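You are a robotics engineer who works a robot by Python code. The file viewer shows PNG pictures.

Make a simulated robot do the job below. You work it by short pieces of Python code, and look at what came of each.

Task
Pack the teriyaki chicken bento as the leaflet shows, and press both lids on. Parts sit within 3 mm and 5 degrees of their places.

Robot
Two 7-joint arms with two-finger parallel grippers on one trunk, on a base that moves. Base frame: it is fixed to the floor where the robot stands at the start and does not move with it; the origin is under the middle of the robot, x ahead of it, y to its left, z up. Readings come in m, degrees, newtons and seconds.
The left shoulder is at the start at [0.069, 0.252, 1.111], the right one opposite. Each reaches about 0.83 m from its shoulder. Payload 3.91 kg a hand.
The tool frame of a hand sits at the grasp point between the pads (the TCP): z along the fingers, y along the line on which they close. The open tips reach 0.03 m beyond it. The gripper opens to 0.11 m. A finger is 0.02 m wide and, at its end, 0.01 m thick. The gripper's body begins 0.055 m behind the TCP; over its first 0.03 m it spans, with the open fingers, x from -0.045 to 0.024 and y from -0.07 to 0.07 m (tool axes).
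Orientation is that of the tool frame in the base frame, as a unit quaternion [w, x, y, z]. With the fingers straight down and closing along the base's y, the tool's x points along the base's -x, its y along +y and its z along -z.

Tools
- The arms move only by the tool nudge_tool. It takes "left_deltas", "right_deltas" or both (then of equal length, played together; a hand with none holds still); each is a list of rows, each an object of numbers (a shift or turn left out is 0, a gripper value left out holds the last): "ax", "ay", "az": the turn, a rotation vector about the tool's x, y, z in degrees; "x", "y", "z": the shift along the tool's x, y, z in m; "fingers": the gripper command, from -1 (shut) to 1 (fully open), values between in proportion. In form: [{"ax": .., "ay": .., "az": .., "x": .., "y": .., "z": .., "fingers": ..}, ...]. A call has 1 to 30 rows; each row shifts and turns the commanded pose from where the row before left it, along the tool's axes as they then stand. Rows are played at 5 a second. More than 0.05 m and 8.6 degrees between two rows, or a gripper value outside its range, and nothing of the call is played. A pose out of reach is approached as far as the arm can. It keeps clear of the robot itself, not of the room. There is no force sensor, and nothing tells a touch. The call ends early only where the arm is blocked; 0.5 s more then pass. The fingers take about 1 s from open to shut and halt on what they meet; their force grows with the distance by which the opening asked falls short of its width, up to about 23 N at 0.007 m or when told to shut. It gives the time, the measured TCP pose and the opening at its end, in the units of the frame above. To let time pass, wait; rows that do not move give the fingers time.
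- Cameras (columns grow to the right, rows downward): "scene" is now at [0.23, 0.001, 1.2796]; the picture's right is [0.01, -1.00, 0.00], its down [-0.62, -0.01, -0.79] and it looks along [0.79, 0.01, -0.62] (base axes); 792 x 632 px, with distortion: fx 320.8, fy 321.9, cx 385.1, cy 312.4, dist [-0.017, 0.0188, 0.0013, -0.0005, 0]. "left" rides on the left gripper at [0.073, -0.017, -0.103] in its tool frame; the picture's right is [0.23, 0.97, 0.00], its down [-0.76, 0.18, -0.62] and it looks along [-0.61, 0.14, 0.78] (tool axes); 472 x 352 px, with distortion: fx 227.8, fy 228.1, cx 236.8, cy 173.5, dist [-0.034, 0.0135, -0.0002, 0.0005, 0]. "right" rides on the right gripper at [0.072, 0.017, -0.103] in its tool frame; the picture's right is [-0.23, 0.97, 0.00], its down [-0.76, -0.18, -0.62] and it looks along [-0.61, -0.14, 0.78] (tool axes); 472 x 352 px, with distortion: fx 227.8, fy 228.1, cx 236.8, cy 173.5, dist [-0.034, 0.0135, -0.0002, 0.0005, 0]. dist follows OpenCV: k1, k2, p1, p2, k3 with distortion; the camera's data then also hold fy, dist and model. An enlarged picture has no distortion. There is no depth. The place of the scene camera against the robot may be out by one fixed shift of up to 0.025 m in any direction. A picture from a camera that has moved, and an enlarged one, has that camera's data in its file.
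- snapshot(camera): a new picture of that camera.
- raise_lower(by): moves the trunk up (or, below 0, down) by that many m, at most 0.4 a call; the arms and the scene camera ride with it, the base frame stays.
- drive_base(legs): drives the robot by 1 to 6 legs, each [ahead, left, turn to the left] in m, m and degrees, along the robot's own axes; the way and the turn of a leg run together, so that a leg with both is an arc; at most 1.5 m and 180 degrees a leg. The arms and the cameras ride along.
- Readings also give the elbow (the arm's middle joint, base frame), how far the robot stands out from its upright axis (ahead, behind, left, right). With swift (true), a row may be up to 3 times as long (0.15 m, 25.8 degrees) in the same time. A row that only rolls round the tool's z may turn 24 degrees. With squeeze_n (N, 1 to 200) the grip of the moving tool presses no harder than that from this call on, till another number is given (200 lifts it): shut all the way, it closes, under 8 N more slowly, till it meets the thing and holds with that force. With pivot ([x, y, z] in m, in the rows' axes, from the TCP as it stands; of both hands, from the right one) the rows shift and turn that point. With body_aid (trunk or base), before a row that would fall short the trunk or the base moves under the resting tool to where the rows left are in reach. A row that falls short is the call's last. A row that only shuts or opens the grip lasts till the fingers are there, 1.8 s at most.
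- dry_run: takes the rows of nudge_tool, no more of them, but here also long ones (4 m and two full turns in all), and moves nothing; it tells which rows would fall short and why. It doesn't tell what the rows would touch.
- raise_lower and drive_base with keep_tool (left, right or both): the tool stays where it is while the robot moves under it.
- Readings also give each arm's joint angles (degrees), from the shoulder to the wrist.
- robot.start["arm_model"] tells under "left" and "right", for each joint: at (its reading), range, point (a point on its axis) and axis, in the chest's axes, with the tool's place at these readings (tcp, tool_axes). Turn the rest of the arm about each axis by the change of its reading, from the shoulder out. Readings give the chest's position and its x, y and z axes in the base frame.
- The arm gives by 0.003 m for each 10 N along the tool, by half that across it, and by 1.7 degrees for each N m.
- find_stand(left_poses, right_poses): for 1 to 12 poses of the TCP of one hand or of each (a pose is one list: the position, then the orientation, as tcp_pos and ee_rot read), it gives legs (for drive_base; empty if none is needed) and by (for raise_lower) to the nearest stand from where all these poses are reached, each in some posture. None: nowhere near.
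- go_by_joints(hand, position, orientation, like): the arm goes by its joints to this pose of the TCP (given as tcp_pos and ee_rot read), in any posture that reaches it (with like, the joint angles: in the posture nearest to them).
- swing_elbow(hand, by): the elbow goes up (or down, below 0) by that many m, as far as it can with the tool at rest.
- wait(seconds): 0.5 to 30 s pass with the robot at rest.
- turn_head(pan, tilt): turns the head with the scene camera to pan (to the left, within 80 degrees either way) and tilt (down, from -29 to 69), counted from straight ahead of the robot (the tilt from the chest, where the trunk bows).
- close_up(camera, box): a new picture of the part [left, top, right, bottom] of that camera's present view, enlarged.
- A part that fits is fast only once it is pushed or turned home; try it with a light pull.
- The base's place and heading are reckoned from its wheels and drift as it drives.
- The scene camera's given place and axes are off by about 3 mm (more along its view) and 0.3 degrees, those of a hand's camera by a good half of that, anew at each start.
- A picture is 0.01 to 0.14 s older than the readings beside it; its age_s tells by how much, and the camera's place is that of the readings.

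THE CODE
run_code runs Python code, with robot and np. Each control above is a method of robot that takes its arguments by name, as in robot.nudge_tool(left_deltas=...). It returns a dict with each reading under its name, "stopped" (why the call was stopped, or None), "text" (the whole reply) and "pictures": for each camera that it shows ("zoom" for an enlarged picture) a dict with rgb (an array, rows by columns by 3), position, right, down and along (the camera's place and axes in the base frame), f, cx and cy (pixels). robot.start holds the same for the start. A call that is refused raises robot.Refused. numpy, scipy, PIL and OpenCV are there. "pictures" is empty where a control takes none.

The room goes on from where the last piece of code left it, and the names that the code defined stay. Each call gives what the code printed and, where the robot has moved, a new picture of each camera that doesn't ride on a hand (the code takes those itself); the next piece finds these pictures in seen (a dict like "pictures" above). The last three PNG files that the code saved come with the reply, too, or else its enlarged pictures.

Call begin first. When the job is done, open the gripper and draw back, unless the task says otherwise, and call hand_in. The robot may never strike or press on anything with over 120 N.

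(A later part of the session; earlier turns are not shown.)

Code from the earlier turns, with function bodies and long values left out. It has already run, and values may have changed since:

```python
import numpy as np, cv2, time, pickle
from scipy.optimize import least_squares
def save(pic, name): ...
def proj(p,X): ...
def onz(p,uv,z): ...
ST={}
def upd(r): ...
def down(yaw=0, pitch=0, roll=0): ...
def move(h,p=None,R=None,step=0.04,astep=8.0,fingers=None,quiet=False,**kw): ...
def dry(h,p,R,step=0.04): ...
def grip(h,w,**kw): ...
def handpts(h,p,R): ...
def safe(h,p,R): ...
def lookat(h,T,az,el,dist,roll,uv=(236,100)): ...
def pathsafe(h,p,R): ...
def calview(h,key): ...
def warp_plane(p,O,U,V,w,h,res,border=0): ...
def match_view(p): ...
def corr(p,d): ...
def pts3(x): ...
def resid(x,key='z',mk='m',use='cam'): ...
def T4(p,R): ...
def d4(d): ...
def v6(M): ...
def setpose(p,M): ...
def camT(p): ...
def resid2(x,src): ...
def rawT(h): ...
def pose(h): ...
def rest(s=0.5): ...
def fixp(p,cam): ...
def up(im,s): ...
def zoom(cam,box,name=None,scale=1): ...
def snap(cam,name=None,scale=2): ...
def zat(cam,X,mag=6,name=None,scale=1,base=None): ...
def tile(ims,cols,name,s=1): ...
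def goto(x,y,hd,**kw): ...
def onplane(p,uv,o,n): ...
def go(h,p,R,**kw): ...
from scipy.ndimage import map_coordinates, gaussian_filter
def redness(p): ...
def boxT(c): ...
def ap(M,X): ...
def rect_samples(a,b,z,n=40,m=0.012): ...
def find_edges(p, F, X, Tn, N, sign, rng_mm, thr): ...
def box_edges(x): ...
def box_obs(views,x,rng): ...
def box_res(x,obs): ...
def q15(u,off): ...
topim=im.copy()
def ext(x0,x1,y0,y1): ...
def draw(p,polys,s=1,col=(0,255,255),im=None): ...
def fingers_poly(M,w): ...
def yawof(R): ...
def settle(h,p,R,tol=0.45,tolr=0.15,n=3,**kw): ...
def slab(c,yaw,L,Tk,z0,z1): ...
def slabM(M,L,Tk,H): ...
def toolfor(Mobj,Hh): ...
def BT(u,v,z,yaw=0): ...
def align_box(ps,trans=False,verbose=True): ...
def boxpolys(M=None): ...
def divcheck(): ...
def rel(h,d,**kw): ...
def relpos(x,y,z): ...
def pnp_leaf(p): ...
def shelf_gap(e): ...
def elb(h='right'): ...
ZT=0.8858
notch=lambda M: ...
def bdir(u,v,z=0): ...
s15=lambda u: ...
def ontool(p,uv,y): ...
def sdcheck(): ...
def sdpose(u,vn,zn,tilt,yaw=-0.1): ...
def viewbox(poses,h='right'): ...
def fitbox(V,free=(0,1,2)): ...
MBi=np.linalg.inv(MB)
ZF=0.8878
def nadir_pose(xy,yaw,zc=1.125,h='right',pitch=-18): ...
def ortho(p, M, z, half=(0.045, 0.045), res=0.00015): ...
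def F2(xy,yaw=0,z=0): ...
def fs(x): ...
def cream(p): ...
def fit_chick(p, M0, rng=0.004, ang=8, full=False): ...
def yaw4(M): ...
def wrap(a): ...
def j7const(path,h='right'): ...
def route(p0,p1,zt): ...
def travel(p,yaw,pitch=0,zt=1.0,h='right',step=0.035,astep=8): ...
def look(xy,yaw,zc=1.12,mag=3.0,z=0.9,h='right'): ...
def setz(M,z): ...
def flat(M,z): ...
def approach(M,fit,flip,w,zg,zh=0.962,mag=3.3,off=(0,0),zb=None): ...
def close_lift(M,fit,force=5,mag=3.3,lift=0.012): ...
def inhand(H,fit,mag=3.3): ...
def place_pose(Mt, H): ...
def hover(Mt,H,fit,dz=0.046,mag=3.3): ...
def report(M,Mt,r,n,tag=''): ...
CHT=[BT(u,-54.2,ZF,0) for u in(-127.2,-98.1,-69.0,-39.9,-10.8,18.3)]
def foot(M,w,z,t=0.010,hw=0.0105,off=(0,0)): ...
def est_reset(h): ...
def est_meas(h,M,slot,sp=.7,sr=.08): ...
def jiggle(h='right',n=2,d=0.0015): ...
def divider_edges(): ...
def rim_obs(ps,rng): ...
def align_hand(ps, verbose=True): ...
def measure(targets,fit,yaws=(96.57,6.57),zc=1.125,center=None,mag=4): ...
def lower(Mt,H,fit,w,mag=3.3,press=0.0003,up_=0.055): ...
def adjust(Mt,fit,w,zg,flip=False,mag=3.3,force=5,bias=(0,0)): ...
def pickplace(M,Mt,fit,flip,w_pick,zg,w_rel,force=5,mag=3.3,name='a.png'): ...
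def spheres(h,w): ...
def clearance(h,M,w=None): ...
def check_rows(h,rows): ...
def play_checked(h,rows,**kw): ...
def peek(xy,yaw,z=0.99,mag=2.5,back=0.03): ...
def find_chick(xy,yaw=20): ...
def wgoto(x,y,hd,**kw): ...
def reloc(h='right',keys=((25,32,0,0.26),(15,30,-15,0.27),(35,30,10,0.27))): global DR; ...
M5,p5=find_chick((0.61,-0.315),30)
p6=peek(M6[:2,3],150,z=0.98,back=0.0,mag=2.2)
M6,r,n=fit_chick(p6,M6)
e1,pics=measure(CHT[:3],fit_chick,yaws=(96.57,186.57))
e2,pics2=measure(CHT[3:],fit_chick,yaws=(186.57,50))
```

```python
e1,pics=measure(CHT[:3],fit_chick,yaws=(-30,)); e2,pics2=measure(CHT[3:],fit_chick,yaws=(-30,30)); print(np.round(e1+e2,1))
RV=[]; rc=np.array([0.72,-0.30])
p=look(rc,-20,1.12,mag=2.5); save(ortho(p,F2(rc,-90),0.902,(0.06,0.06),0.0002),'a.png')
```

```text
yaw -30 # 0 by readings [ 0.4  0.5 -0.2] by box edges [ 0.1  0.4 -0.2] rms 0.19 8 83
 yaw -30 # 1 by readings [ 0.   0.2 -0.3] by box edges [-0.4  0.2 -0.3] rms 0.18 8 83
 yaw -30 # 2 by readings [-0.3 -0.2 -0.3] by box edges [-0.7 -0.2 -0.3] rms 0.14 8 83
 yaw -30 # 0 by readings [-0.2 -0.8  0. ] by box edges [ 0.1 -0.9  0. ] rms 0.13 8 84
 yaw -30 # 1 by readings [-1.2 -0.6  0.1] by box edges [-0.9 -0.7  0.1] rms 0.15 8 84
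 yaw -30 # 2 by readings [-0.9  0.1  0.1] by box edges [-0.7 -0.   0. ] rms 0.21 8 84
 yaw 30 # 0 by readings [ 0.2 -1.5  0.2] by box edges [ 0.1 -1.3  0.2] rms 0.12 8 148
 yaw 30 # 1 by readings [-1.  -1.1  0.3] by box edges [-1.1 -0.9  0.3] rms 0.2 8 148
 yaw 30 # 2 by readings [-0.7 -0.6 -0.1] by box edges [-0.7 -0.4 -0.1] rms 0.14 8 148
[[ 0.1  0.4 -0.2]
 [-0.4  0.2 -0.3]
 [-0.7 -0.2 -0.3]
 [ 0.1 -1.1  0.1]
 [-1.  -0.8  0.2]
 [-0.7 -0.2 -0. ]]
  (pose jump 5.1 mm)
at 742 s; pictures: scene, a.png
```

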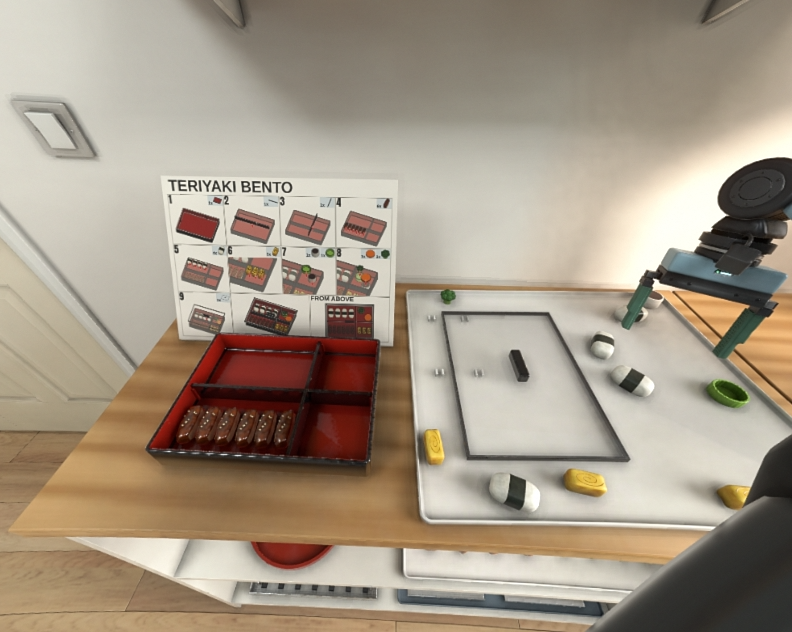

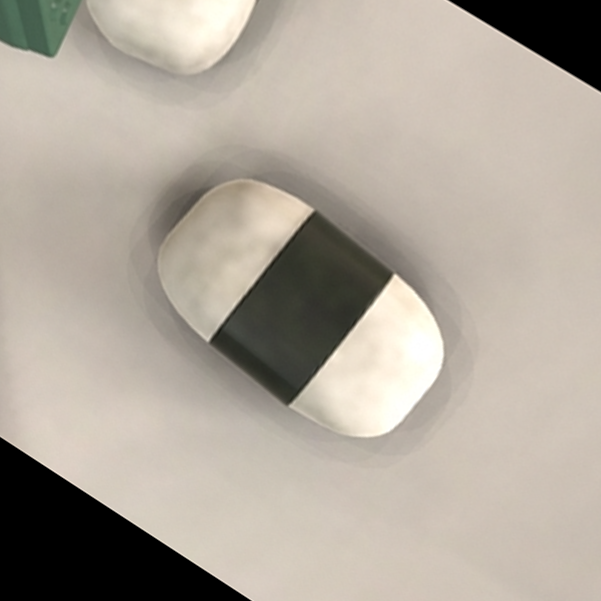

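```python
lib9=r'''
RICE=np.array([0.017,0.0155,2.5,0.0103])   # half width, half height, exponent, half band
def rice_model(cam,P):
    a,c,n,b=P; th=np.linspace(-np.pi/2,1.5*np.pi,721)[:-1]
    sp=lambda x,e:np.sign(x)*np.abs(x)**e
    x=a*sp(np.cos(th),2/n); z=c+c*sp(np.sin(th),2/n); N=np.stack([sp(np.cos(th),2-2/n)/a,0*th,sp(np.sin(th),2-2/n)/c],1); N/=np.linalg.norm(N,axis=1,keepdims=True)
    X=np.stack([x,0*x,z],1); v=cam-X; v[:,1]=0; dot=(v*N).sum(1)/np.linalg.norm(v,axis=1)
    s=np.r_[0,np.cumsum(np.linalg.norm(np.diff(X,axis=0),axis=1))]; vis=np.where(dot>0)[0]; i0,i1=vis[0],vis[-1]
    out=[]; sv=np.linspace(s[i0],s[i1],24)[3:-3]
    for q in sv:
        P_=np.array([np.interp(q,s,X[:,0]),0,np.interp(q,s,X[:,2])]); nn=N[np.searchsorted(s,q)]; t=np.array([-nn[2],0,nn[0]])
        for sg in(1,-1): out.append((P_+[0,sg*b,0],t,(0,sg,0)))
    for i in(i0,i1):
        for y in np.linspace(-b*.75,b*.75,8): out.append((X[i]+[0,y,0],(0,1,0),N[i]))
    return [np.array(x,float) for x in zip(*out)]
def F_rice(p): return gaussian_filter(np.log(p['rgb'][...,0].astype(float)+25),0.8)
def model_obs(p,M,model,P,Ff,rng,thr):
    F=Ff(p); X,Tn,N=model(ap(np.linalg.inv(M),p['position']),P); R=M[:3,:3]
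    return find_edges(p,F,ap(M,X),Tn@R.T,N@R.T,1,rng,thr)
def model_res(p,M,model,P,o):
    idx,pts,nn,pm=o; X=model(ap(np.linalg.inv(M),p['position']),P)[0]
    return ((proj(p,ap(M,X[idx]))-pts)*nn).sum(1)/pm
def fit_model(p,M0,model,P,Ff,thr,rngs=(5,2.5,1.2),yaw=True):
    x=np.zeros(3)
    for rng in rngs:
        o=model_obs(p,M0@F2(x[:2],x[2]),model,P,Ff,rng,thr)
        if len(o[0])<8: return M0,9.,len(o[0])
        s=least_squares(lambda y:np.r_[model_res(p,M0@F2(y[:2],y[2]),model,P,o),y[2]*(1e-3 if yaw else 10)],x,loss='soft_l1',f_scale=0.25,x_scale=[.001,.001,2],diff_step=None); x=s.x
    return M0@F2(x[:2],x[2]),float(np.percentile(np.abs(s.fun),70)),len(o[0])
def calib_model(ps,M0,model,P,Ff,thr,rngs=(4,2,1.2),sc=None,yaw=True):
    k=len(P); x=np.r_[np.zeros(3),P,np.zeros(3*len(ps))]
    Mi=lambda x,i:T4(x[3+k+3*i:6+k+3*i],np.eye(3))@M0@F2(x[:2],x[2])
    for rng in rngs:
        O=[model_obs(p,Mi(x,i),model,x[3:3+k],Ff,rng,thr) for i,p in enumerate(ps)]
        f=lambda x:np.r_[np.concatenate([model_res(p,Mi(x,i),model,x[3:3+k],O[i]) for i,p in enumerate(ps)]),x[3+k:]/0.0004*0.5,x[2]*(1e-3 if yaw else 10),(x[3:3+k]-P)/np.abs(P)*0.3]
        s=least_squares(f,x,loss='soft_l1',f_scale=0.3,x_scale=np.r_[.001,.001,2,np.abs(P)*.05,np.ones(3*len(ps))*.001]); x=s.x
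    print('calib',x[3:3+k],'view shifts',np.round(x[3+k:]*1000,1),'res',round(np.percentile(np.abs(s.fun),70),2),[len(o[0]) for o in O])
    return M0@F2(x[:2],x[2]),x[3:3+k]
def fit_rice(p,M0): return fit_model(p,M0,rice_model,RICE,F_rice,0.05)
def showfit(p,M,model,P,s=1): return draw(p,[x[None] for x in ap(M,model(ap(np.linalg.inv(M),p['position']),P)[0])],s)
def blob_pose(p,xy,z,maskf,half=0.05):
    im=ortho(p,F2(xy,0),z,(half,half),0.0004); m=cv2.morphologyEx(maskf(im).astype(np.uint8),cv2.MORPH_OPEN,np.ones((5,5)))
    n,lab,st,ce=cv2.connectedComponentsWithStats(m); c0=(im.shape[0]-1)/2
    ks=[k for k in range(1,n) if st[k,4]>1200]; k=min(ks,key=lambda k:np.linalg.norm(ce[k]-c0))
    yy,xx=np.nonzero(lab==k); P=np.stack([(xx-c0),(c0-yy)],1)*0.0004; w,v=np.linalg.eigh(np.cov(P.T))
    return np.array(xy)+P.mean(0),np.degrees(np.arctan2(v[1,1],v[0,1]))
darkmask=lambda im:(im.max(2)<95)&(im.max(2)>0)
'''
open('/workdir/lib9.py','w').write(lib9); exec(lib9)
c,a=blob_pose(p,rc,0.91,darkmask); print(c,a); Mr=F2(c,a,ZT); RV=[p]
for yaw in(a-180,a-90,a):
    RV.append(peek(c,yaw,z=0.975,back=-0.02,mag=3.3))
Mr,RICE=calib_model(RV,Mr,rice_model,RICE,F_rice,0.05,rngs=(6,4,2,1.2)); print(Mr[:2,3],yaw4(Mr))
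for q in RV: M,r,n=fit_rice(q,Mr@F2((.002,-.002),4)); print(M[:2,3],round(yaw4(M),1),round(r,2),n)
tile([showfit(q,Mr,rice_model,RICE) for q in RV],4,'a.png',0.8)
```

```text
[ 0.7185 -0.3001] 141.40461521250205
calib [0.0168 0.0145 3.654  0.0099] view shifts [-0.  -0.1 -0.1  0.   0.6 -0.1 -0.9  0.1  0.   1.2 -0.9 -0.2] res 0.05 [52, 50, 52, 52]
[ 0.7185 -0.3   ] 141.27083051076258
[ 0.7185 -0.3001] 141.3 0.05 52
[ 0.7185 -0.2993] 141.2 0.04 49
[ 0.7176 -0.2999] 141.5 0.13 52
[ 0.7198 -0.301 ] 141.2 0.04 52
at 754 s; pictures: scene, a.png
```

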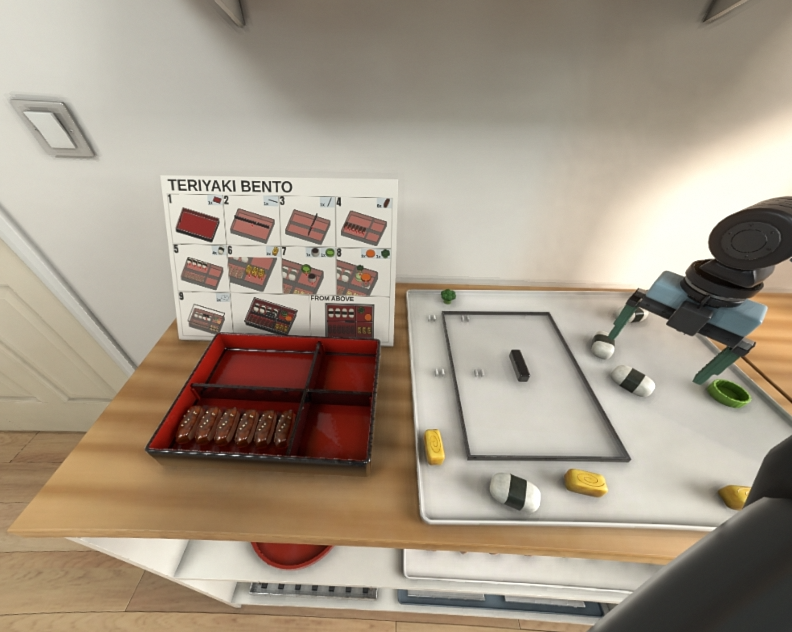

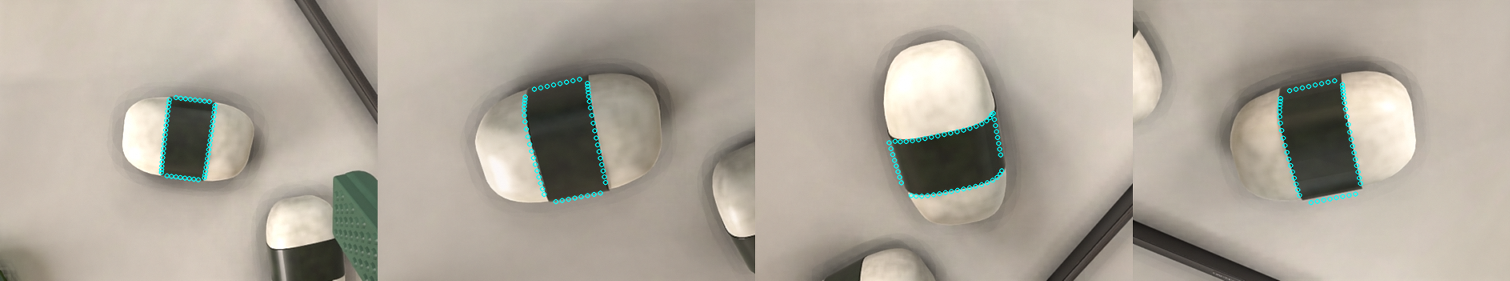

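```python
RIT=[BT(u,54.3,ZF,0) for u in(-119.2,-76.1,-32.9,10.3)]
def sym(M,yaw_tool):
    # turn a 180-degree-symmetric pose so that the unflipped grasp has about this tool yaw
    return M if abs(wrap(yaw4(M)+180-yaw_tool))<90 else M@F2((0,0),180)
Mr=sym(Mr,141); save(draw(RV[3],foot(Mr,0.068,0.892)),'b.png')
M,p0=approach(Mr,fit_rice,False,0.068,0.921,zh=0.966,mag=3.0); H,p1,p2=close_lift(M,fit_rice,5,3.0); tile([p0,p1,p2],3,'a.png')
```

```text
hover [ 0.7189 -0.3003] -38.7 0.02 44
 low [-0.3  0.  35.4] 0.1 0.03 52 [89.1, 102.2, -88.0, 109.9, 87.9, -71.2, -98.5]
 closed 0.0596 [-0.3  0.3 35.4] 0.0 0.03 52
 held 0.0596 [-0.3  0.3 35.4] 0.0 0.04 52
at 769 s; pictures: scene, b.png, a.png
```

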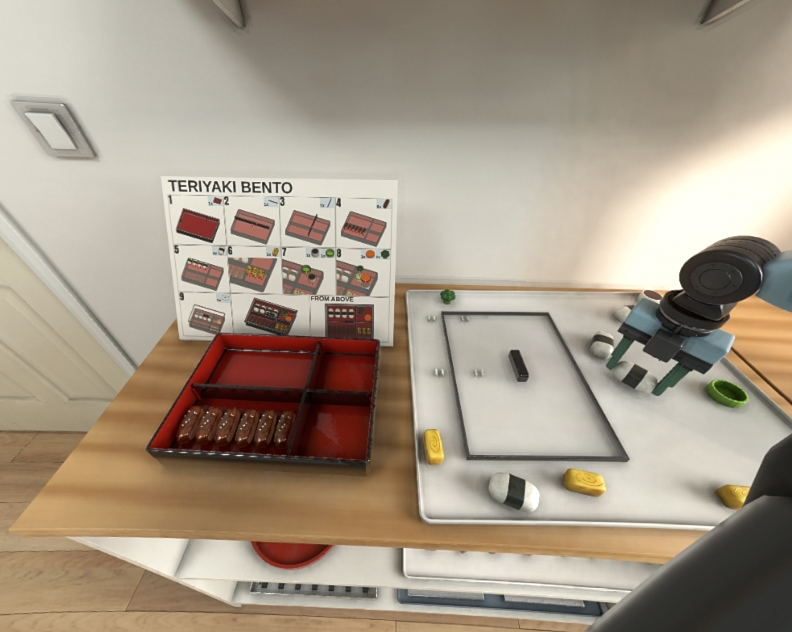

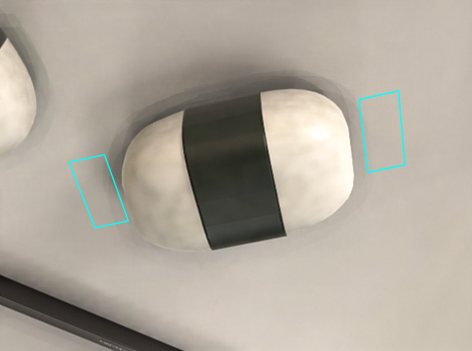

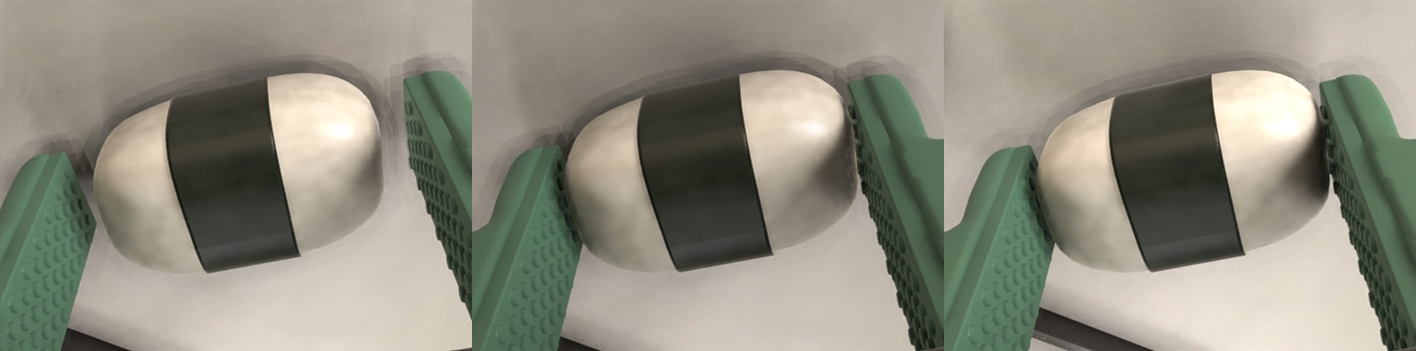

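```python
def fit_rice(p,M0): return fit_model(p,M0,rice_model,RICE,F_rice,0.04,rngs=(3,1.8,1.0))
H,pic=hover(RIT[3],H,fit_rice,mag=3.0); Mf,pa,pb=lower(RIT[3],H,fit_rice,0.066,3.0); elb()
tile([showfit(pa,Mf,rice_model,RICE),showfit(pb,Mf,rice_model,RICE)],2,'a.png')
def find_rice(xy,yaw,**kw):
    grip('right',0.11); p=peek(xy,yaw,**kw); c,a=blob_pose(p,xy,0.908,darkmask); best=None
    for da in(0,90,45,-45):
        M,r,n=fit_model(p,F2(c,a+da,ZT),rice_model,RICE,F_rice,0.05,rngs=(7,4,2,1.2))
        if best is None or r+(52-n)*0.01<best[1]+(52-best[2])*0.01: best=(M,r,n)
    print('rice',best[0][:2,3],round(yaw4(best[0]),1),round(best[1],2),best[2]); return best[0],p
Mr,p=find_rice((0.795,-0.272),60,back=0.0); save(draw(p,foot(Mr,0.068,0.892)),'b.png')
```

```text
held 0.0596 [-0.1  0.3 35.4] 0.0 0.03 52
  settled right [0.6427 0.2661 0.9691] [-0.   0.2 -0.1] [-0.29 -0.06 -0.06] open 0.0596
 held 0.0596 [-0.3  0.3 35.4] -0.0 0.11 52
  released du,dv [-0.4  0.3] dyaw -0.1 rms 0.09 44 open 0.0701
  after du,dv [-0.3  0.5] dyaw 0.1 rms 0.02 44 open 0.0668
  elbow [ 0.631 -0.044  1.157] shelf gap 0.275 [102.1, 14.8, -82.6, 73.9, 81.3, -93.0, -3.6]
rice [ 0.7969 -0.2784] 70.7 0.06 45
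at 792 s; pictures: scene, a.png, b.png
```

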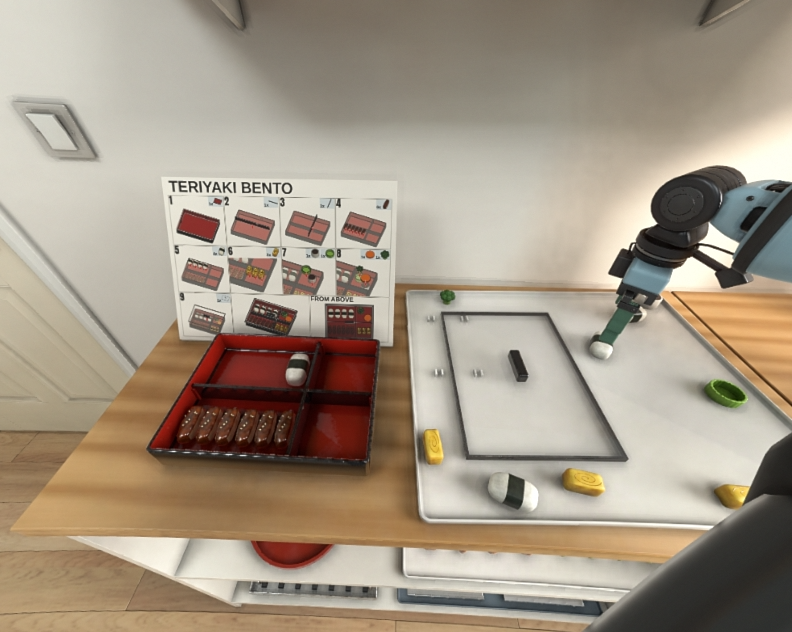

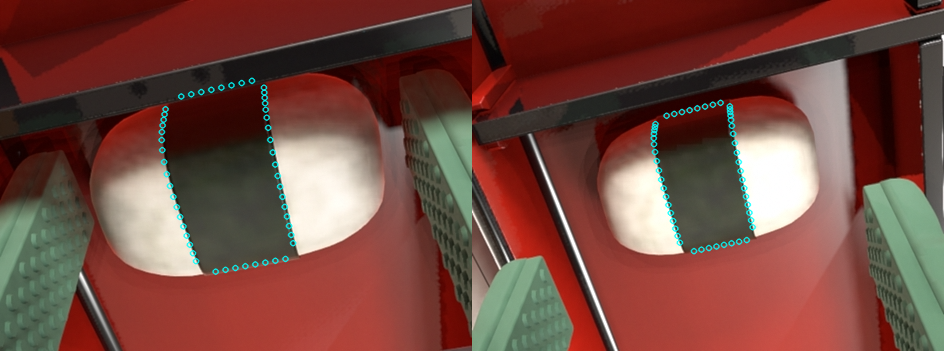

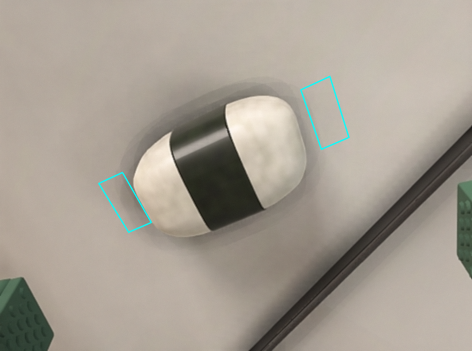

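```python
def lower(Mt,H,fit,w,mag=3.3,press=0.0003,up_=0.055,steps=(0.022,0.010,0.006,0.004)):
    p,R=place_pose(Mt,H)
    for k,dz in enumerate(steps):
        p0,R0=pose('right'); move('right',p+[0,0,dz],R if k==0 else R0,step=0.007,quiet=True); snap('right')
    H,pic=inhand(H,fit,mag); Rn=pose('right')[1]; p=Mt[:3,3]-Rn@H[:3,3]
    move('right',p+[0,0,0.002],Rn,quiet=True); snap('right')
    move('right',p-[0,0,press],Rn,step=0.0012,quiet=True); rest()
    grip('right',w); rest()
    pic=zat('right',Mt[:3,3]+[0,0,.015],mag); M,r,n=fit(pic,Mt); report(M,Mt,r,n,'released')
    rel('right',[0,0,up_],step=0.008,quiet=True); rest(); pic2=zat('right',Mt[:3,3]+[0,0,.015],mag); M,r,n=fit(pic2,Mt); report(M,Mt,r,n,'after')
    return M,pic,pic2
def adjust(Mt,fit,w,zg,flip=False,mag=3.3,force=5,bias=(0,0)):
    M,p0=approach(Mt,fit,flip,w,zg,zh=0.968,mag=mag)
    H,p1,p2=close_lift(M,fit,force,mag,lift=0.004)
    return lower(Mt@F2(np.array(bias)/1000),H,fit,w,mag,steps=(0.004,0.006,0.004))
def pickplace(M,Mt,fit,flip,w_pick,zg,w_rel,force=5,mag=3.3,name='a.png',zh=0.966):
    M,p0=approach(M,fit,flip,w_pick,zg,zh=zh,mag=mag); H,p1,p2=close_lift(M,fit,force,mag)
    H,pic=hover(Mt,H,fit,mag=mag); Mf,pa,pb=lower(Mt,H,fit,w_rel,mag); tile([p2,pa,pb],3,name,0.7); return Mf
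pickplace(sym(Mr,70),RIT[2],fit_rice,False,0.068,0.921,0.066,mag=3.0); elb()
print(dry('right',RIT[1][:3,3]+[0,0,0.115],down(96.57)),dry('right',RIT[1][:3,3]+[0,0,0.035],down(96.57)))
Mr,p=find_rice((0.905,-0.365),10,back=-0.02); save(draw(p,foot(Mr,0.068,0.892)),'b.png'); elb()
```

```text
hover [ 0.7967 -0.2784] -109.1 0.06 50
 low [-0.4 -0.3 35.3] -0.2 0.08 52 [83.1, 89.6, -78.2, 92.8, 89.1, -75.1, -32.8]
 closed 0.059 [-0.3  0.6 35.3] -0.4 0.08 52
 held 0.059 [-0.3  0.6 35.3] -0.4 0.08 52
 held 0.059 [-0.2  0.6 35.3] -0.3 0.1 52
  settled right [0.6385 0.3088 0.969 ] [ 0.4  0.1 -0.1] [ 0.12 -0.01 -0.03] open 0.059
 held 0.059 [-0.2  0.6 35.3] -0.3 0.1 45
  released du,dv [-1.7  0.2] dyaw 0.0 rms 0.14 44 open 0.0661
  after du,dv [-1.1  0. ] dyaw 0.1 rms 0.06 44 open 0.0661
  elbow [0.601 0.004 1.149] shelf gap 0.288 [100.3, 5.3, -78.6, 60.5, 76.8, -94.8, -7.8]
every row is in reach every row is in reach
rice [ 0.9004 -0.3666] -161.4 0.06 52
  elbow [ 0.578 -0.405  1.182] shelf gap 0.292 [90.2, 80.7, -68.8, 58.8, 86.4, -90.0, 2.3]
at 826 s; pictures: scene, a.png, b.png
```

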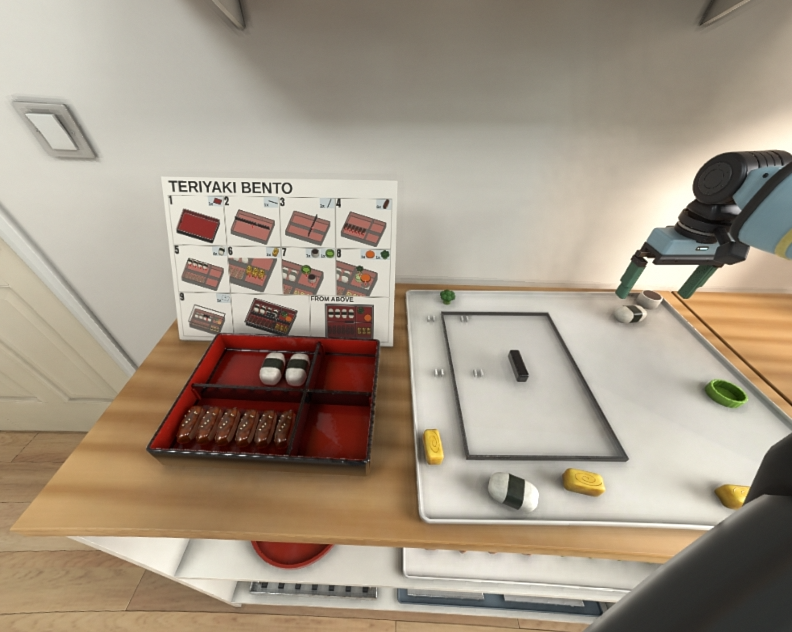

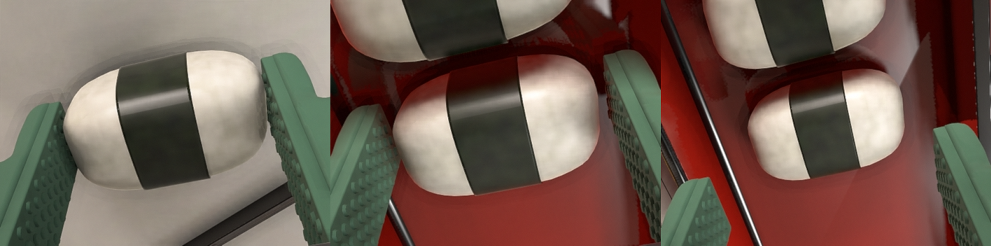

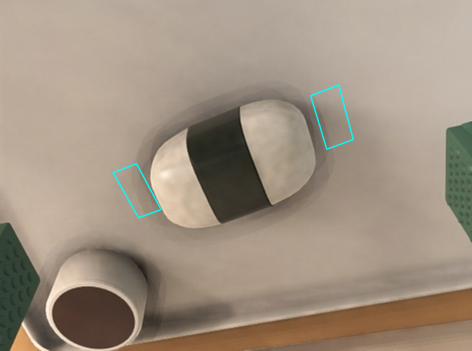

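```python
rest(); print(pose('right')[0],ST['right_opening'],ST['robot x, y, heading'],ST['time_s']); elb()
print(Mr[:2,3],yaw4(Mr)); p=zat('right',Mr[:3,3]+[0,0,.015],2.5); print(fit_rice(p,Mr)[1:]); save(draw(p,foot(Mr,0.068,0.892)),'b.png')
```

```text
[ 0.8849 -0.3683  0.9898] 0.1102 [0.1464, -0.0006, 34.0] 826.6
  elbow [ 0.578 -0.405  1.182] shelf gap 0.292 [90.1, 80.7, -68.9, 58.8, 86.4, -90.0, 2.3]
[ 0.9004 -0.3666] -161.409188676406
(0.06194703814288574, 52)
at 827 s; pictures: scene, b.png
```

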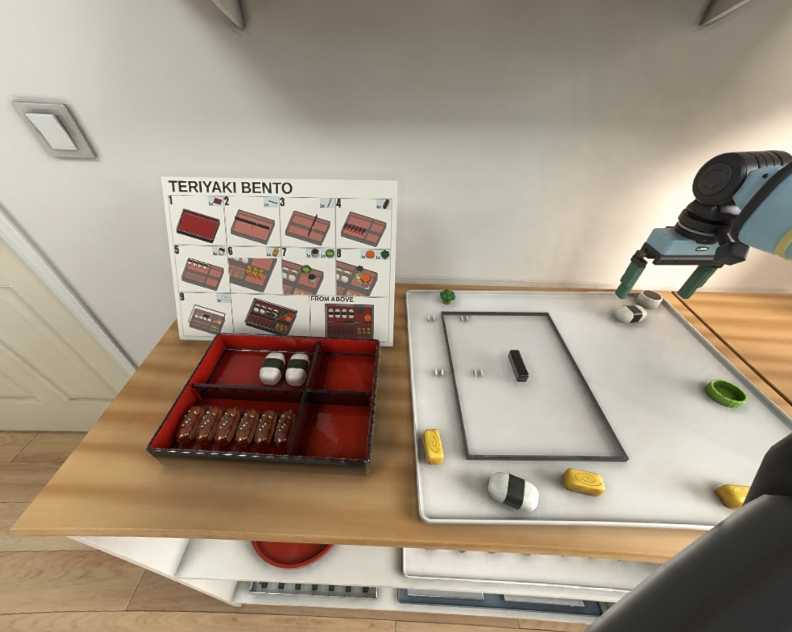

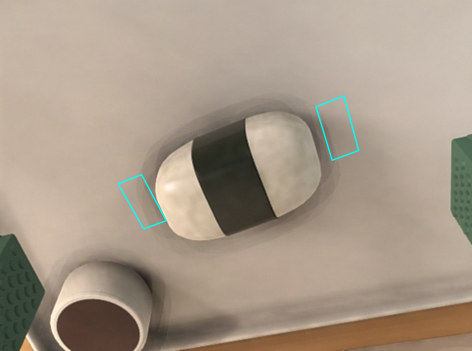

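```python
pickplace(sym(Mr,18),RIT[1],fit_rice,False,0.068,0.921,0.066,mag=3.0); elb()
```

```text
hover [ 0.9002 -0.3666] -161.4 0.03 52
 low [-0.2 -0.3 35.1] 0.1 0.04 52 [82.7, 74.2, -68.4, 48.3, 87.9, -82.2, -11.2]
 closed 0.0592 [-0.1  0.3 35.1] -0.1 0.03 52
 held 0.0592 [-0.1  0.3 35.1] -0.1 0.02 52
 held 0.0592 [-0.   0.3 35.1] -0.1 0.05 52
  settled right [0.6332 0.3518 0.9688] [ 0.3  0.  -0.1] [ 0.1  -0.24  0.22] open 0.0592
 held 0.0592 [-0.1  0.3 35.1] -0.1 0.05 47
  released du,dv [-0.5  0.3] dyaw 0.1 rms 0.09 51 open 0.0661
  after du,dv [-0.6  0.1] dyaw 0.2 rms 0.02 44 open 0.0661
  elbow [0.563 0.05  1.162] shelf gap 0.286 [101.9, -5.2, -78.5, 43.1, 76.2, -92.7, -14.3]
at 857 s; pictures: scene, a.png
```

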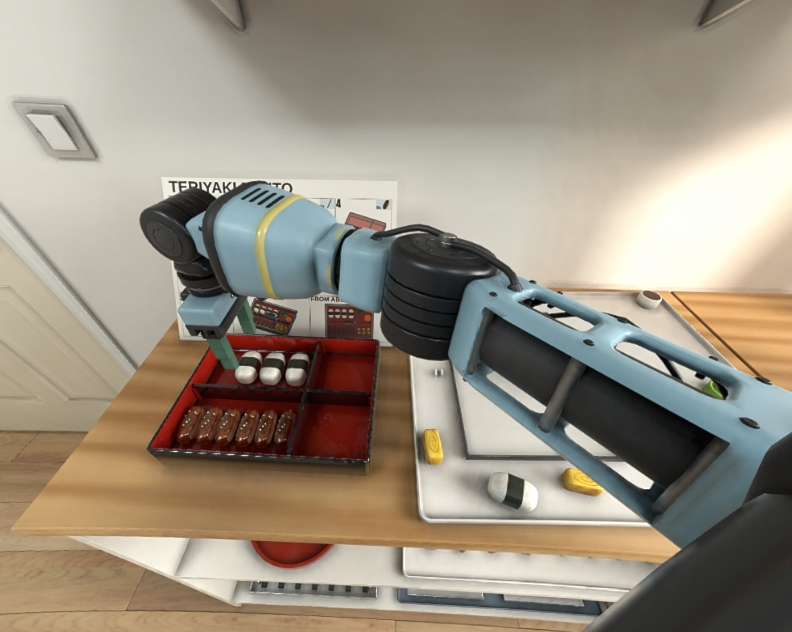

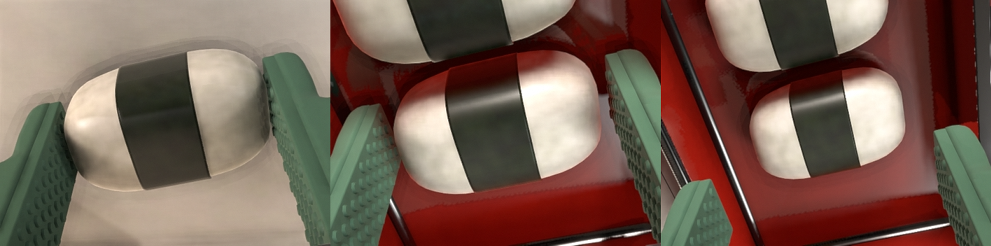

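```python
grip('right',0.11); travel(relpos(0.45,-0.17,1.04),45,zt=1.02); elb()
wgoto(0.10,0.0,34); wgoto(0.10,0.0,12); wgoto(0.10,0.225,12)
r=upd(robot.turn_head(pan=-12,tilt=44)); rest(); elb()
reloc(keys=((25,32,0,0.28),(15,30,-15,0.29),(30,32,10,0.30)))
```

```text
elbow [ 0.658 -0.182  1.167] shelf gap 0.263 [101.4, 39.5, -74.3, 110.7, 87.4, -102.0, 59.3]
base [0.1036, 0.0031, 33.4] None
base [0.1004, -0.0011, 11.7] None
base [0.0994, 0.2292, 11.2] None
  elbow [ 0.503 -0.139  1.17 ] shelf gap 0.324 [101.4, 39.5, -74.3, 110.5, 87.5, -102.1, 59.5]
(25, 32, 0, 0.28) 109 0.04 [0.8 3.  0.1] [-0.02 -0.01  0.07] elbow gap 0.29
(15, 30, -15, 0.29) 114 0.05 [ 0.4  2.8 -0.1] [-0.08  0.05  0.12] elbow gap 0.27
(30, 32, 10, 0.3) 119 0.04 [ 0.5  3.3 -0.3] [ 0.02 -0.    0.06] elbow gap 0.31
mean [ 0.55  3.01 -0.11] [-0.026  0.014  0.083] DR [0.0002 0.0004 0.     0.     0.     0.0129]
at 875 s; pictures: scene, c.png
```

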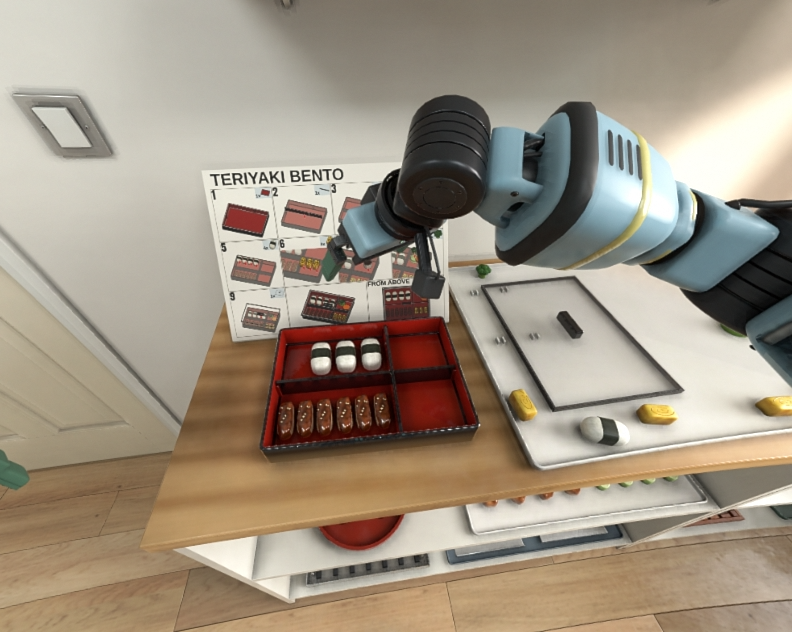

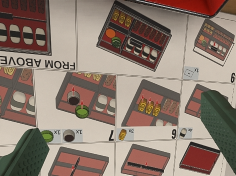

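```python
go('right',(0.60,0.22,1.04),down(25),quiet=True)
VB=viewbox([(40,40,1.03,0),(-60,30,1.03,20),(-40,0,1.03,90),(70,-20,1.03,130),(100,20,1.03,-30)]); x1=fitbox(VB)
s_=snap('scene'); print(onz(s_,[(604,430),(523,404),(656,413),(775,405)],0.905))
Mr,p=find_rice((0.50,-0.078),150,back=0.0); save(draw(p,foot(Mr,0.068,0.892)),'b.png'); elb()
```

```text
box [0.5874 0.2695 6.5667 0.1454 0.1052 0.927  0.1423 0.1018 0.8876 0.888 ] 1517 0.38 shift uv [0.41 0.06] -0.003
[[ 0.5006 -0.0776  0.905 ]
 [ 0.5414  0.027   0.905 ]
 [ 0.5282 -0.1688  0.905 ]
 [ 0.5459 -0.3526  0.905 ]]
rice [ 0.5052 -0.0806] 166.9 0.1 48
  elbow [ 0.315 -0.324  1.192] shelf gap 0.471 [89.8, 86.7, -73.6, 132.9, 86.7, -88.3, -91.8]
at 896 s; pictures: scene, b.png
```

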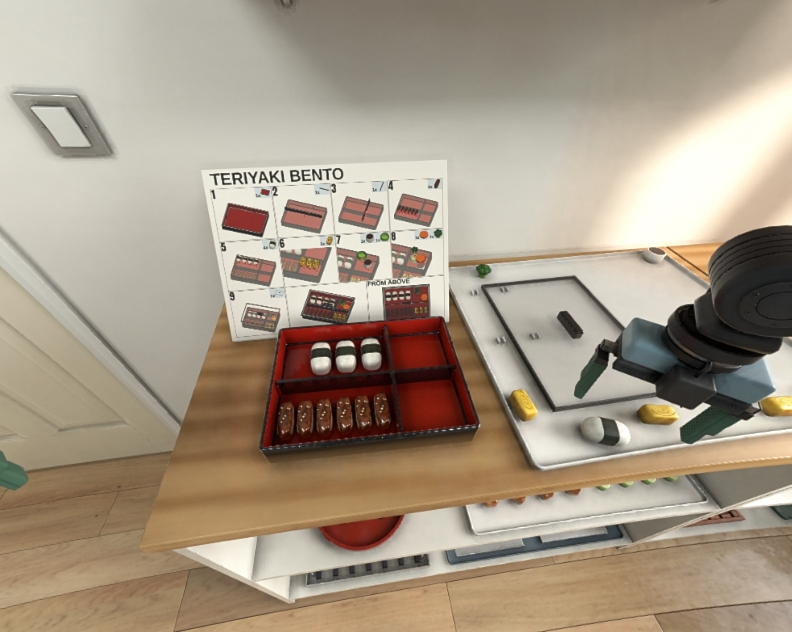

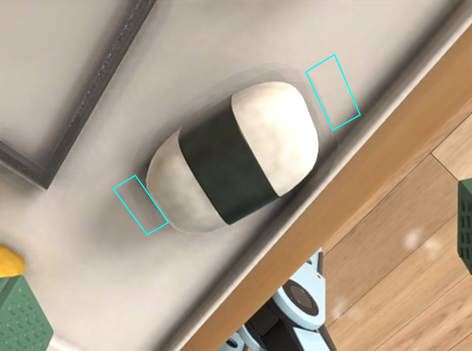

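```python
Mr=sym(Mr,167); ox=0.002*np.sign(Mr[0,0])
M,p0=approach(Mr,fit_rice,False,0.066,0.922,zh=0.966,mag=3.0,off=(ox,0)); H,p1,p2=close_lift(M,fit_rice,5,3.0)
H,pic=hover(RIT[0]@F2((0.0004,0)),H,fit_rice,mag=3.0); Mf,pa,pb=lower(RIT[0]@F2((0.0004,0)),H,fit_rice,0.066,3.0); elb(); tile([p2,pa,pb],3,'a.png',0.7)
```

```text
hover [ 0.5051 -0.081 ] -13.2 0.07 50
 low [-2.  -0.5 36.1] -0.1 0.07 52 [81.0, 84.5, -77.5, 128.9, 77.6, -79.4, -109.3]
 closed 0.0592 [-1.8  0.5 36. ] -0.3 0.08 52
 held 0.0592 [-1.8  0.5 36. ] -0.4 0.05 52
 held 0.0592 [-1.7  0.6 36. ] -0.4 0.06 52
  settled right [0.6286 0.3924 0.97  ] [ 0.2 -0.1  0.2] [-0.05  0.26  0.25] open 0.0592
 held 0.0592 [-1.7  0.6 36. ] -0.3 0.09 48
  released du,dv [-1.1 -0.4] dyaw -0.2 rms 0.08 51 open 0.0663
  after du,dv [-0.4 -1.2] dyaw -0.3 rms 0.05 44 open 0.0663
  elbow [0.504 0.108 1.143] shelf gap 0.327 [98.2, -4.4, -75.0, 57.5, 71.6, -96.9, -24.6]
at 924 s; pictures: scene, a.png
```

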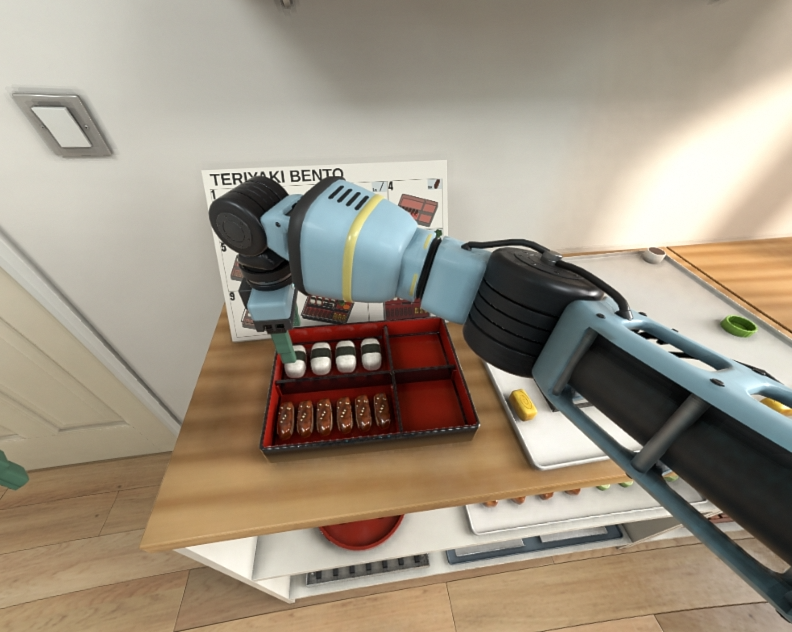

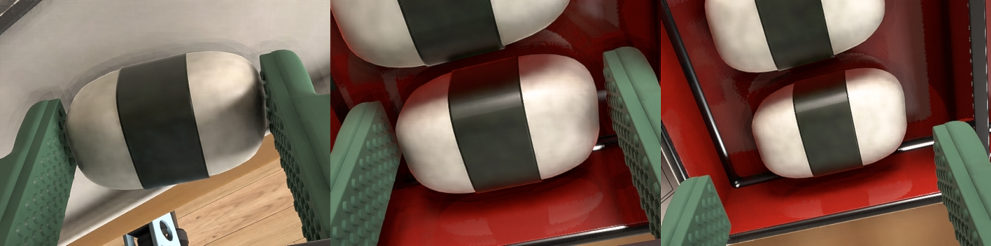

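```python
def measure(targets,fit,yaws=(96.57,6.57),zc=1.125,center=None,mag=4,verbose=False):
    c=np.mean([t[:3,3] for t in targets],0) if center is None else center; out=[[] for t in targets]; pics=[]
    for yaw in yaws:
        try: look(c[:2],yaw,zc)
        except RuntimeError as ex:
            if 'stopped' in str(ex): raise
            print(' skip yaw',yaw,str(ex)[:90]); continue
        jiggle(n=1); b=snap('right')
        wide=[zoom('right',[0,0,236,176]),zoom('right',[236,0,472,176])]; wa,n=align_hand(wide); pics.append(b); line=[]
        for i,t in enumerate(targets):
            p=zat('right',t[:3,3]+[0,0,.015],mag,base=b); pa=setpose(p,camT(wa[0]))
            M,r,n_=fit(pa,t); e=np.r_[(ap(MBi,M[:3,3])-ap(MBi,t[:3,3]))[:2]*1000,wrap(yaw4(M)-yaw4(t))]
            if r<0.5: out[i].append(e)
            line.append(f'{np.round(e,1)} r{r:.2f}')
        print(' yaw',round(yaw),'edge pts',n,' | '.join(line))
    return [np.mean(o,0) if o else np.full(3,np.nan) for o in out],pics
grip('right',0.11)
e1,_=measure(RIT[:2],fit_rice,yaws=(186.57,250,-20)); e2,_=measure(RIT[2:],fit_rice,yaws=(-20,96.57,186.57)); print(np.round(e1+e2,1))
ec=np.array([0.533,-0.175]); p=look(ec,0,1.11,mag=3); yellow=lambda im:(im[...,0].astype(int)-im[...,2]>70)&(im[...,1].astype(int)-im[...,2]>55)&(im[...,1]>0.68*im[...,0])
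c,a=blob_pose(p,ec,0.90,yellow); print(c,a)
im=ortho(p,F2(c,a-90),0.908,(0.02,0.03),0.000125)
u0,v0=701.5+94.1*3.738,568.5+54*3.765
lfe=cv2.warpAffine(topim,np.array([[0.125*3.738,0,u0-160*0.125*3.738],[0,0.125*3.765,v0-240*0.125*3.765]]),(321,481),flags=cv2.INTER_CUBIC|cv2.WARP_INVERSE_MAP)
tile([im,lfe],2,'a.png'); EV=[p]
```

```text
yaw 187 edge pts 97 [-1.6 -0.8  0. ] r0.12 | [-1.2  1.   0.2] r0.06
 yaw 250 edge pts 113 [-2.  -0.8 -0.1] r0.08 | [-1.6  1.   0.1] r0.06
 yaw -20 edge pts 127 [-1.5 -0.6 -0.1] r0.11 | [-1.1  1.2  0.1] r0.06
 yaw -20 edge pts 138 [-1.6  0.8  0.1] r0.08 | [-0.   1.4  0.1] r0.09
 yaw 97 edge pts 99 [-1.8  0.5  0.1] r0.06 | [-0.3  1.1  0.2] r0.08
 yaw 187 edge pts 128 [-1.6  0.7  0.1] r0.06 | [-0.2  1.3  0.1] r0.06
[[-1.7 -0.8 -0.1]
 [-1.3  1.1  0.2]
 [-1.7  0.7  0.1]
 [-0.2  1.3  0.1]]
[ 0.533  -0.1745] 88.86657358610137
at 961 s; pictures: scene, a.png
```

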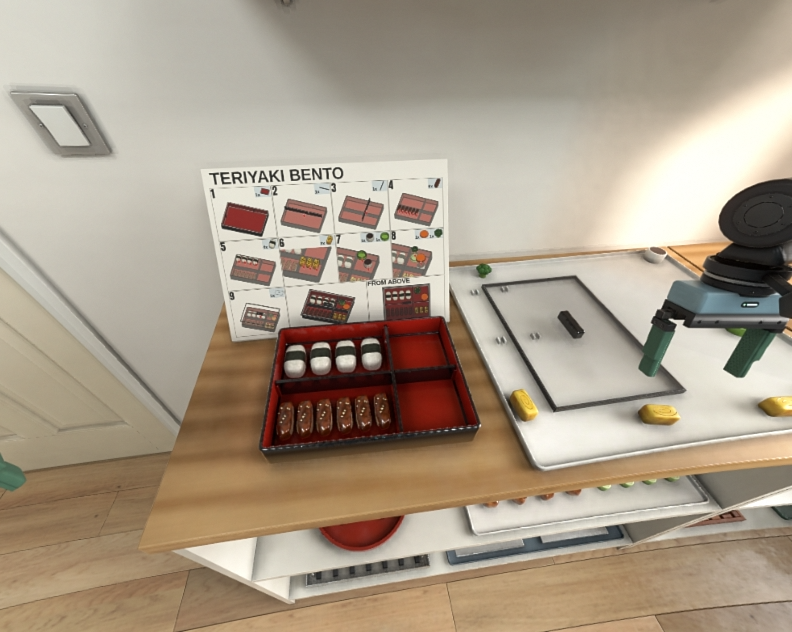

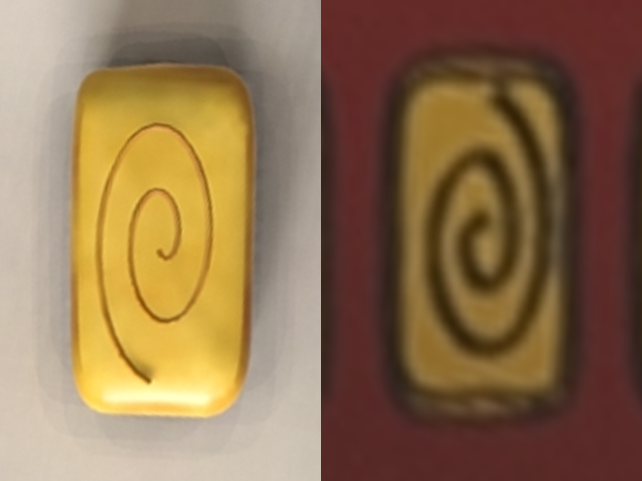

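```python
def nudge_item(Mt,fit,w,zg,e,flip=False,mag=3.0,force=5,zh=0.968):
    M,p0=approach(Mt,fit,flip,w,zg,zh=zh,mag=mag); H0=np.linalg.inv(p0['tcp'])@M
    grip('right',0.0,squeeze_n=force); rest(0.6); H1,_=inhand(H0,fit,mag); R=pose('right')[1]
    d=bdir(-e[0],-e[1])-R@(H1[:3,3]-H0[:3,3]); d[2]=0
    rel('right',[0,0,0.002],quiet=True); rel('right',d,quiet=True); rel('right',[0,0,-0.002],step=0.001,quiet=True); rest()
    grip('right',w); rest(); b=snap('right'); p=zat('right',Mt[:3,3]+[0,0,.015],mag,base=b); M2,r,n=fit(p,p['tcp']@H1); H2=np.linalg.inv(p['tcp'])@M2
    print('  moved',np.round(MBi[:3,:3]@(d+R@(H2[:3,3]-H0[:3,3]))*1000,1)[:2],'wanted',np.round(-np.array(e[:2]),1))
    rel('right',[0,0,0.055],step=0.008,quiet=True)
for t,e in zip(RIT,e1+e2): nudge_item(t,fit_rice,0.066,0.923,e)
grip('right',0.11)
e1,_=measure(RIT[:2],fit_rice,yaws=(186.57,-20)); e2,_=measure(RIT[2:],fit_rice,yaws=(-20,96.57)); print(np.round(e1+e2,1)); save(snap('right')['rgb'],'a.png')
```

```text
hover [0.6265 0.3947] -83.7 0.05 44
 low [ 0.2 -0.1 35.3] -0.0 0.05 45 [101.2, -4.3, -92.3, 55.4, 83.9, -83.5, -24.0]
 held 0.0595 [ 0.3  0.5 35.3] -0.3 0.05 46
  moved [1.5 0.8] wanted [1.7 0.8]
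 hover [0.6335 0.3514] -83.4 0.06 37
 low [-0.8  0.2 35.3] -0.1 0.07 46 [101.1, 3.8, -92.1, 64.7, 83.4, -83.8, -23.1]
 held 0.0593 [-0.8  0.3 35.3] 0.2 0.07 45
  moved [ 1.3 -1.1] wanted [ 1.3 -1.1]
 hover [0.6378 0.3095] -83.5 0.06 43
 low [ 0.4 -0.  35.4] 0.1 0.04 43 [101.6, 11.3, -93.0, 72.9, 83.8, -83.2, -22.4]
 held 0.0594 [ 0.4  0.4 35.4] 0.0 0.04 42
  moved [ 1.  -0.5] wanted [ 1.7 -0.7]
 hover [0.6429 0.2656] -83.4 0.07 43
 low [-0.  -0.2 35.5] 0.1 0.09 40 [101.1, 18.4, -92.5, 79.1, 82.9, -83.6, -23.2]
 held 0.0594 [ 0.3  0.3 35.5] -0.1 0.07 40
  moved [ 0.2 -1.3] wanted [ 0.2 -1.3]
 yaw 187 edge pts 94 [0.3 0.  0.2] r0.12 | [-0.2  0.2  0.2] r0.04
 yaw -20 edge pts 103 [0.9 0.4 0.1] r0.08 | [0.4 0.5 0.1] r0.07
 yaw -20 edge pts 133 [0.5 0.4 0.2] r0.06 | [0.3 0.4 0.4] r0.07
 yaw 97 edge pts 99 [ 0.1 -0.   0.2] r0.06 | [-0.1 -0.1  0.3] r0.07
[[0.6 0.2 0.1]
 [0.1 0.3 0.2]
 [0.3 0.2 0.2]
 [0.1 0.2 0.4]]
at 1042 s; pictures: scene, a.png
```

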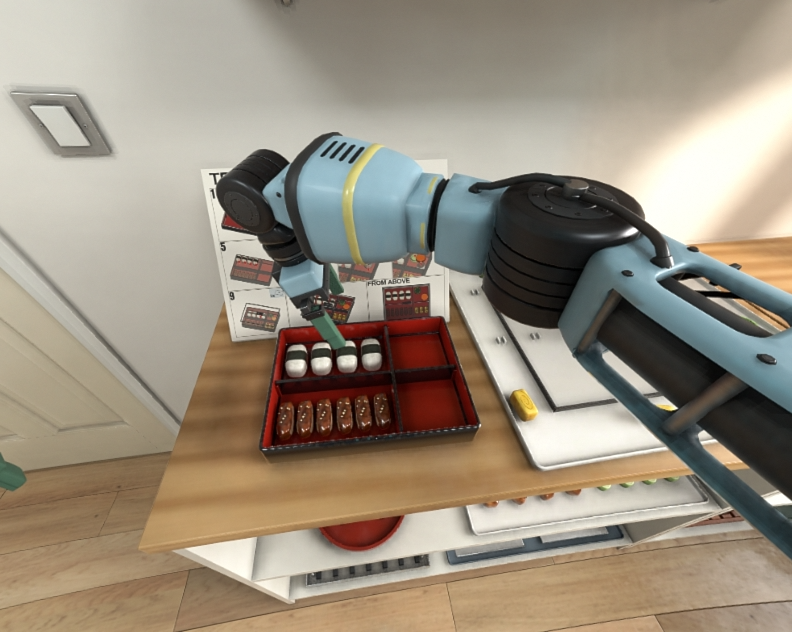

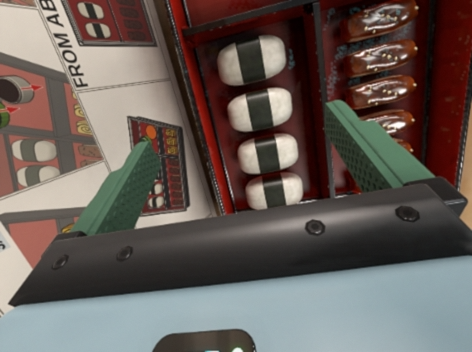

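```python
Me=F2(c,a-90+180,ZT)
for yaw in(0,90,180): q=peek(c,yaw,z=0.97,back=-0.02,mag=3.6); jiggle(n=1); EV.append(zat('right',[*c,0.9],3.6))
RES=0.000125
def ridge(im):
    g=np.log(im[...,1].astype(np.float32)+20); return cv2.GaussianBlur(np.clip(cv2.GaussianBlur(g,(0,0),5)-cv2.GaussianBlur(g,(0,0),1.6),0,0.08),(0,0),2.0)
# silhouette of the straight-down view gives the centre
im=ortho(EV[0],setz(Me,0),0.900,(0.02,0.03),RES); m=cv2.morphologyEx((im[...,0].astype(int)-im[...,2]>45).astype(np.uint8),cv2.MORPH_OPEN,np.ones((7,7)))
cs,_=cv2.findContours(m,cv2.RETR_EXTERNAL,cv2.CHAIN_APPROX_NONE); cnt=max(cs,key=cv2.contourArea); Mo_=cv2.moments(cnt); print(cv2.minAreaRect(cnt),Mo_['m10']/Mo_['m00'],Mo_['m01']/Mo_['m00'],np.degrees(0.5*np.arctan2(2*Mo_['mu11'],Mo_['mu02']-Mo_['mu20'])))
Me=Me@F2(((Mo_['m10']/Mo_['m00']-160)*RES,(240-Mo_['m01']/Mo_['m00'])*RES))
def egg_match(p,M0,h,tpl,angs,half=(0.014,0.024)):
    best=(-9,)
    for a_ in angs:
        M=M0@F2((0,0),a_); I=ridge(ortho(p,M,h,half,RES)); cc=cv2.matchTemplate(I,tpl,cv2.TM_CCOEFF_NORMED); j,i=np.unravel_index(cc.argmax(),cc.shape)
        if cc.max()>best[0]: best=(cc.max(),M@F2(((i-(cc.shape[1]-1)/2)*RES,((cc.shape[0]-1)/2-j)*RES)))
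    return best
for h in(0.020,0.024,0.028):
    tpl=ridge(ortho(EV[0],Me,h,(0.02,0.03),RES))[240-145:240+146,160-72:160+73]
    print(h,[(round(float(s),2),np.round(ap(np.linalg.inv(Me),M[:3,3])[:2]*1000,1).tolist()) for s,M in[egg_match(p,Me,h,tpl,(-1,0,1)) for p in EV[1:]]])
tile([ortho(p,Me,0.024,(0.02,0.03),RES) for p in EV]+[lfe],5,'a.png',0.8)
```

```text
((159.38998413085938, 239.90536499023438), (193.12057495117188, 368.51580810546875), 1.6135388612747192) 158.88243772948297 239.92452118686114 -0.9603252925916528
0.02 [(0.96, [-1.6, 0.1]), (0.96, [-0.1, -1.5]), (0.96, [1.4, 0.5])]
0.024 [(0.95, [0.5, -0.2]), (0.94, [0.2, 0.9]), (0.95, [-0.9, 0.9])]
0.028 [(0.92, [2.8, -0.7]), (0.9, [0.6, 3.1]), (0.93, [-3.1, 1.3])]
at 1060 s; pictures: scene, a.png
```

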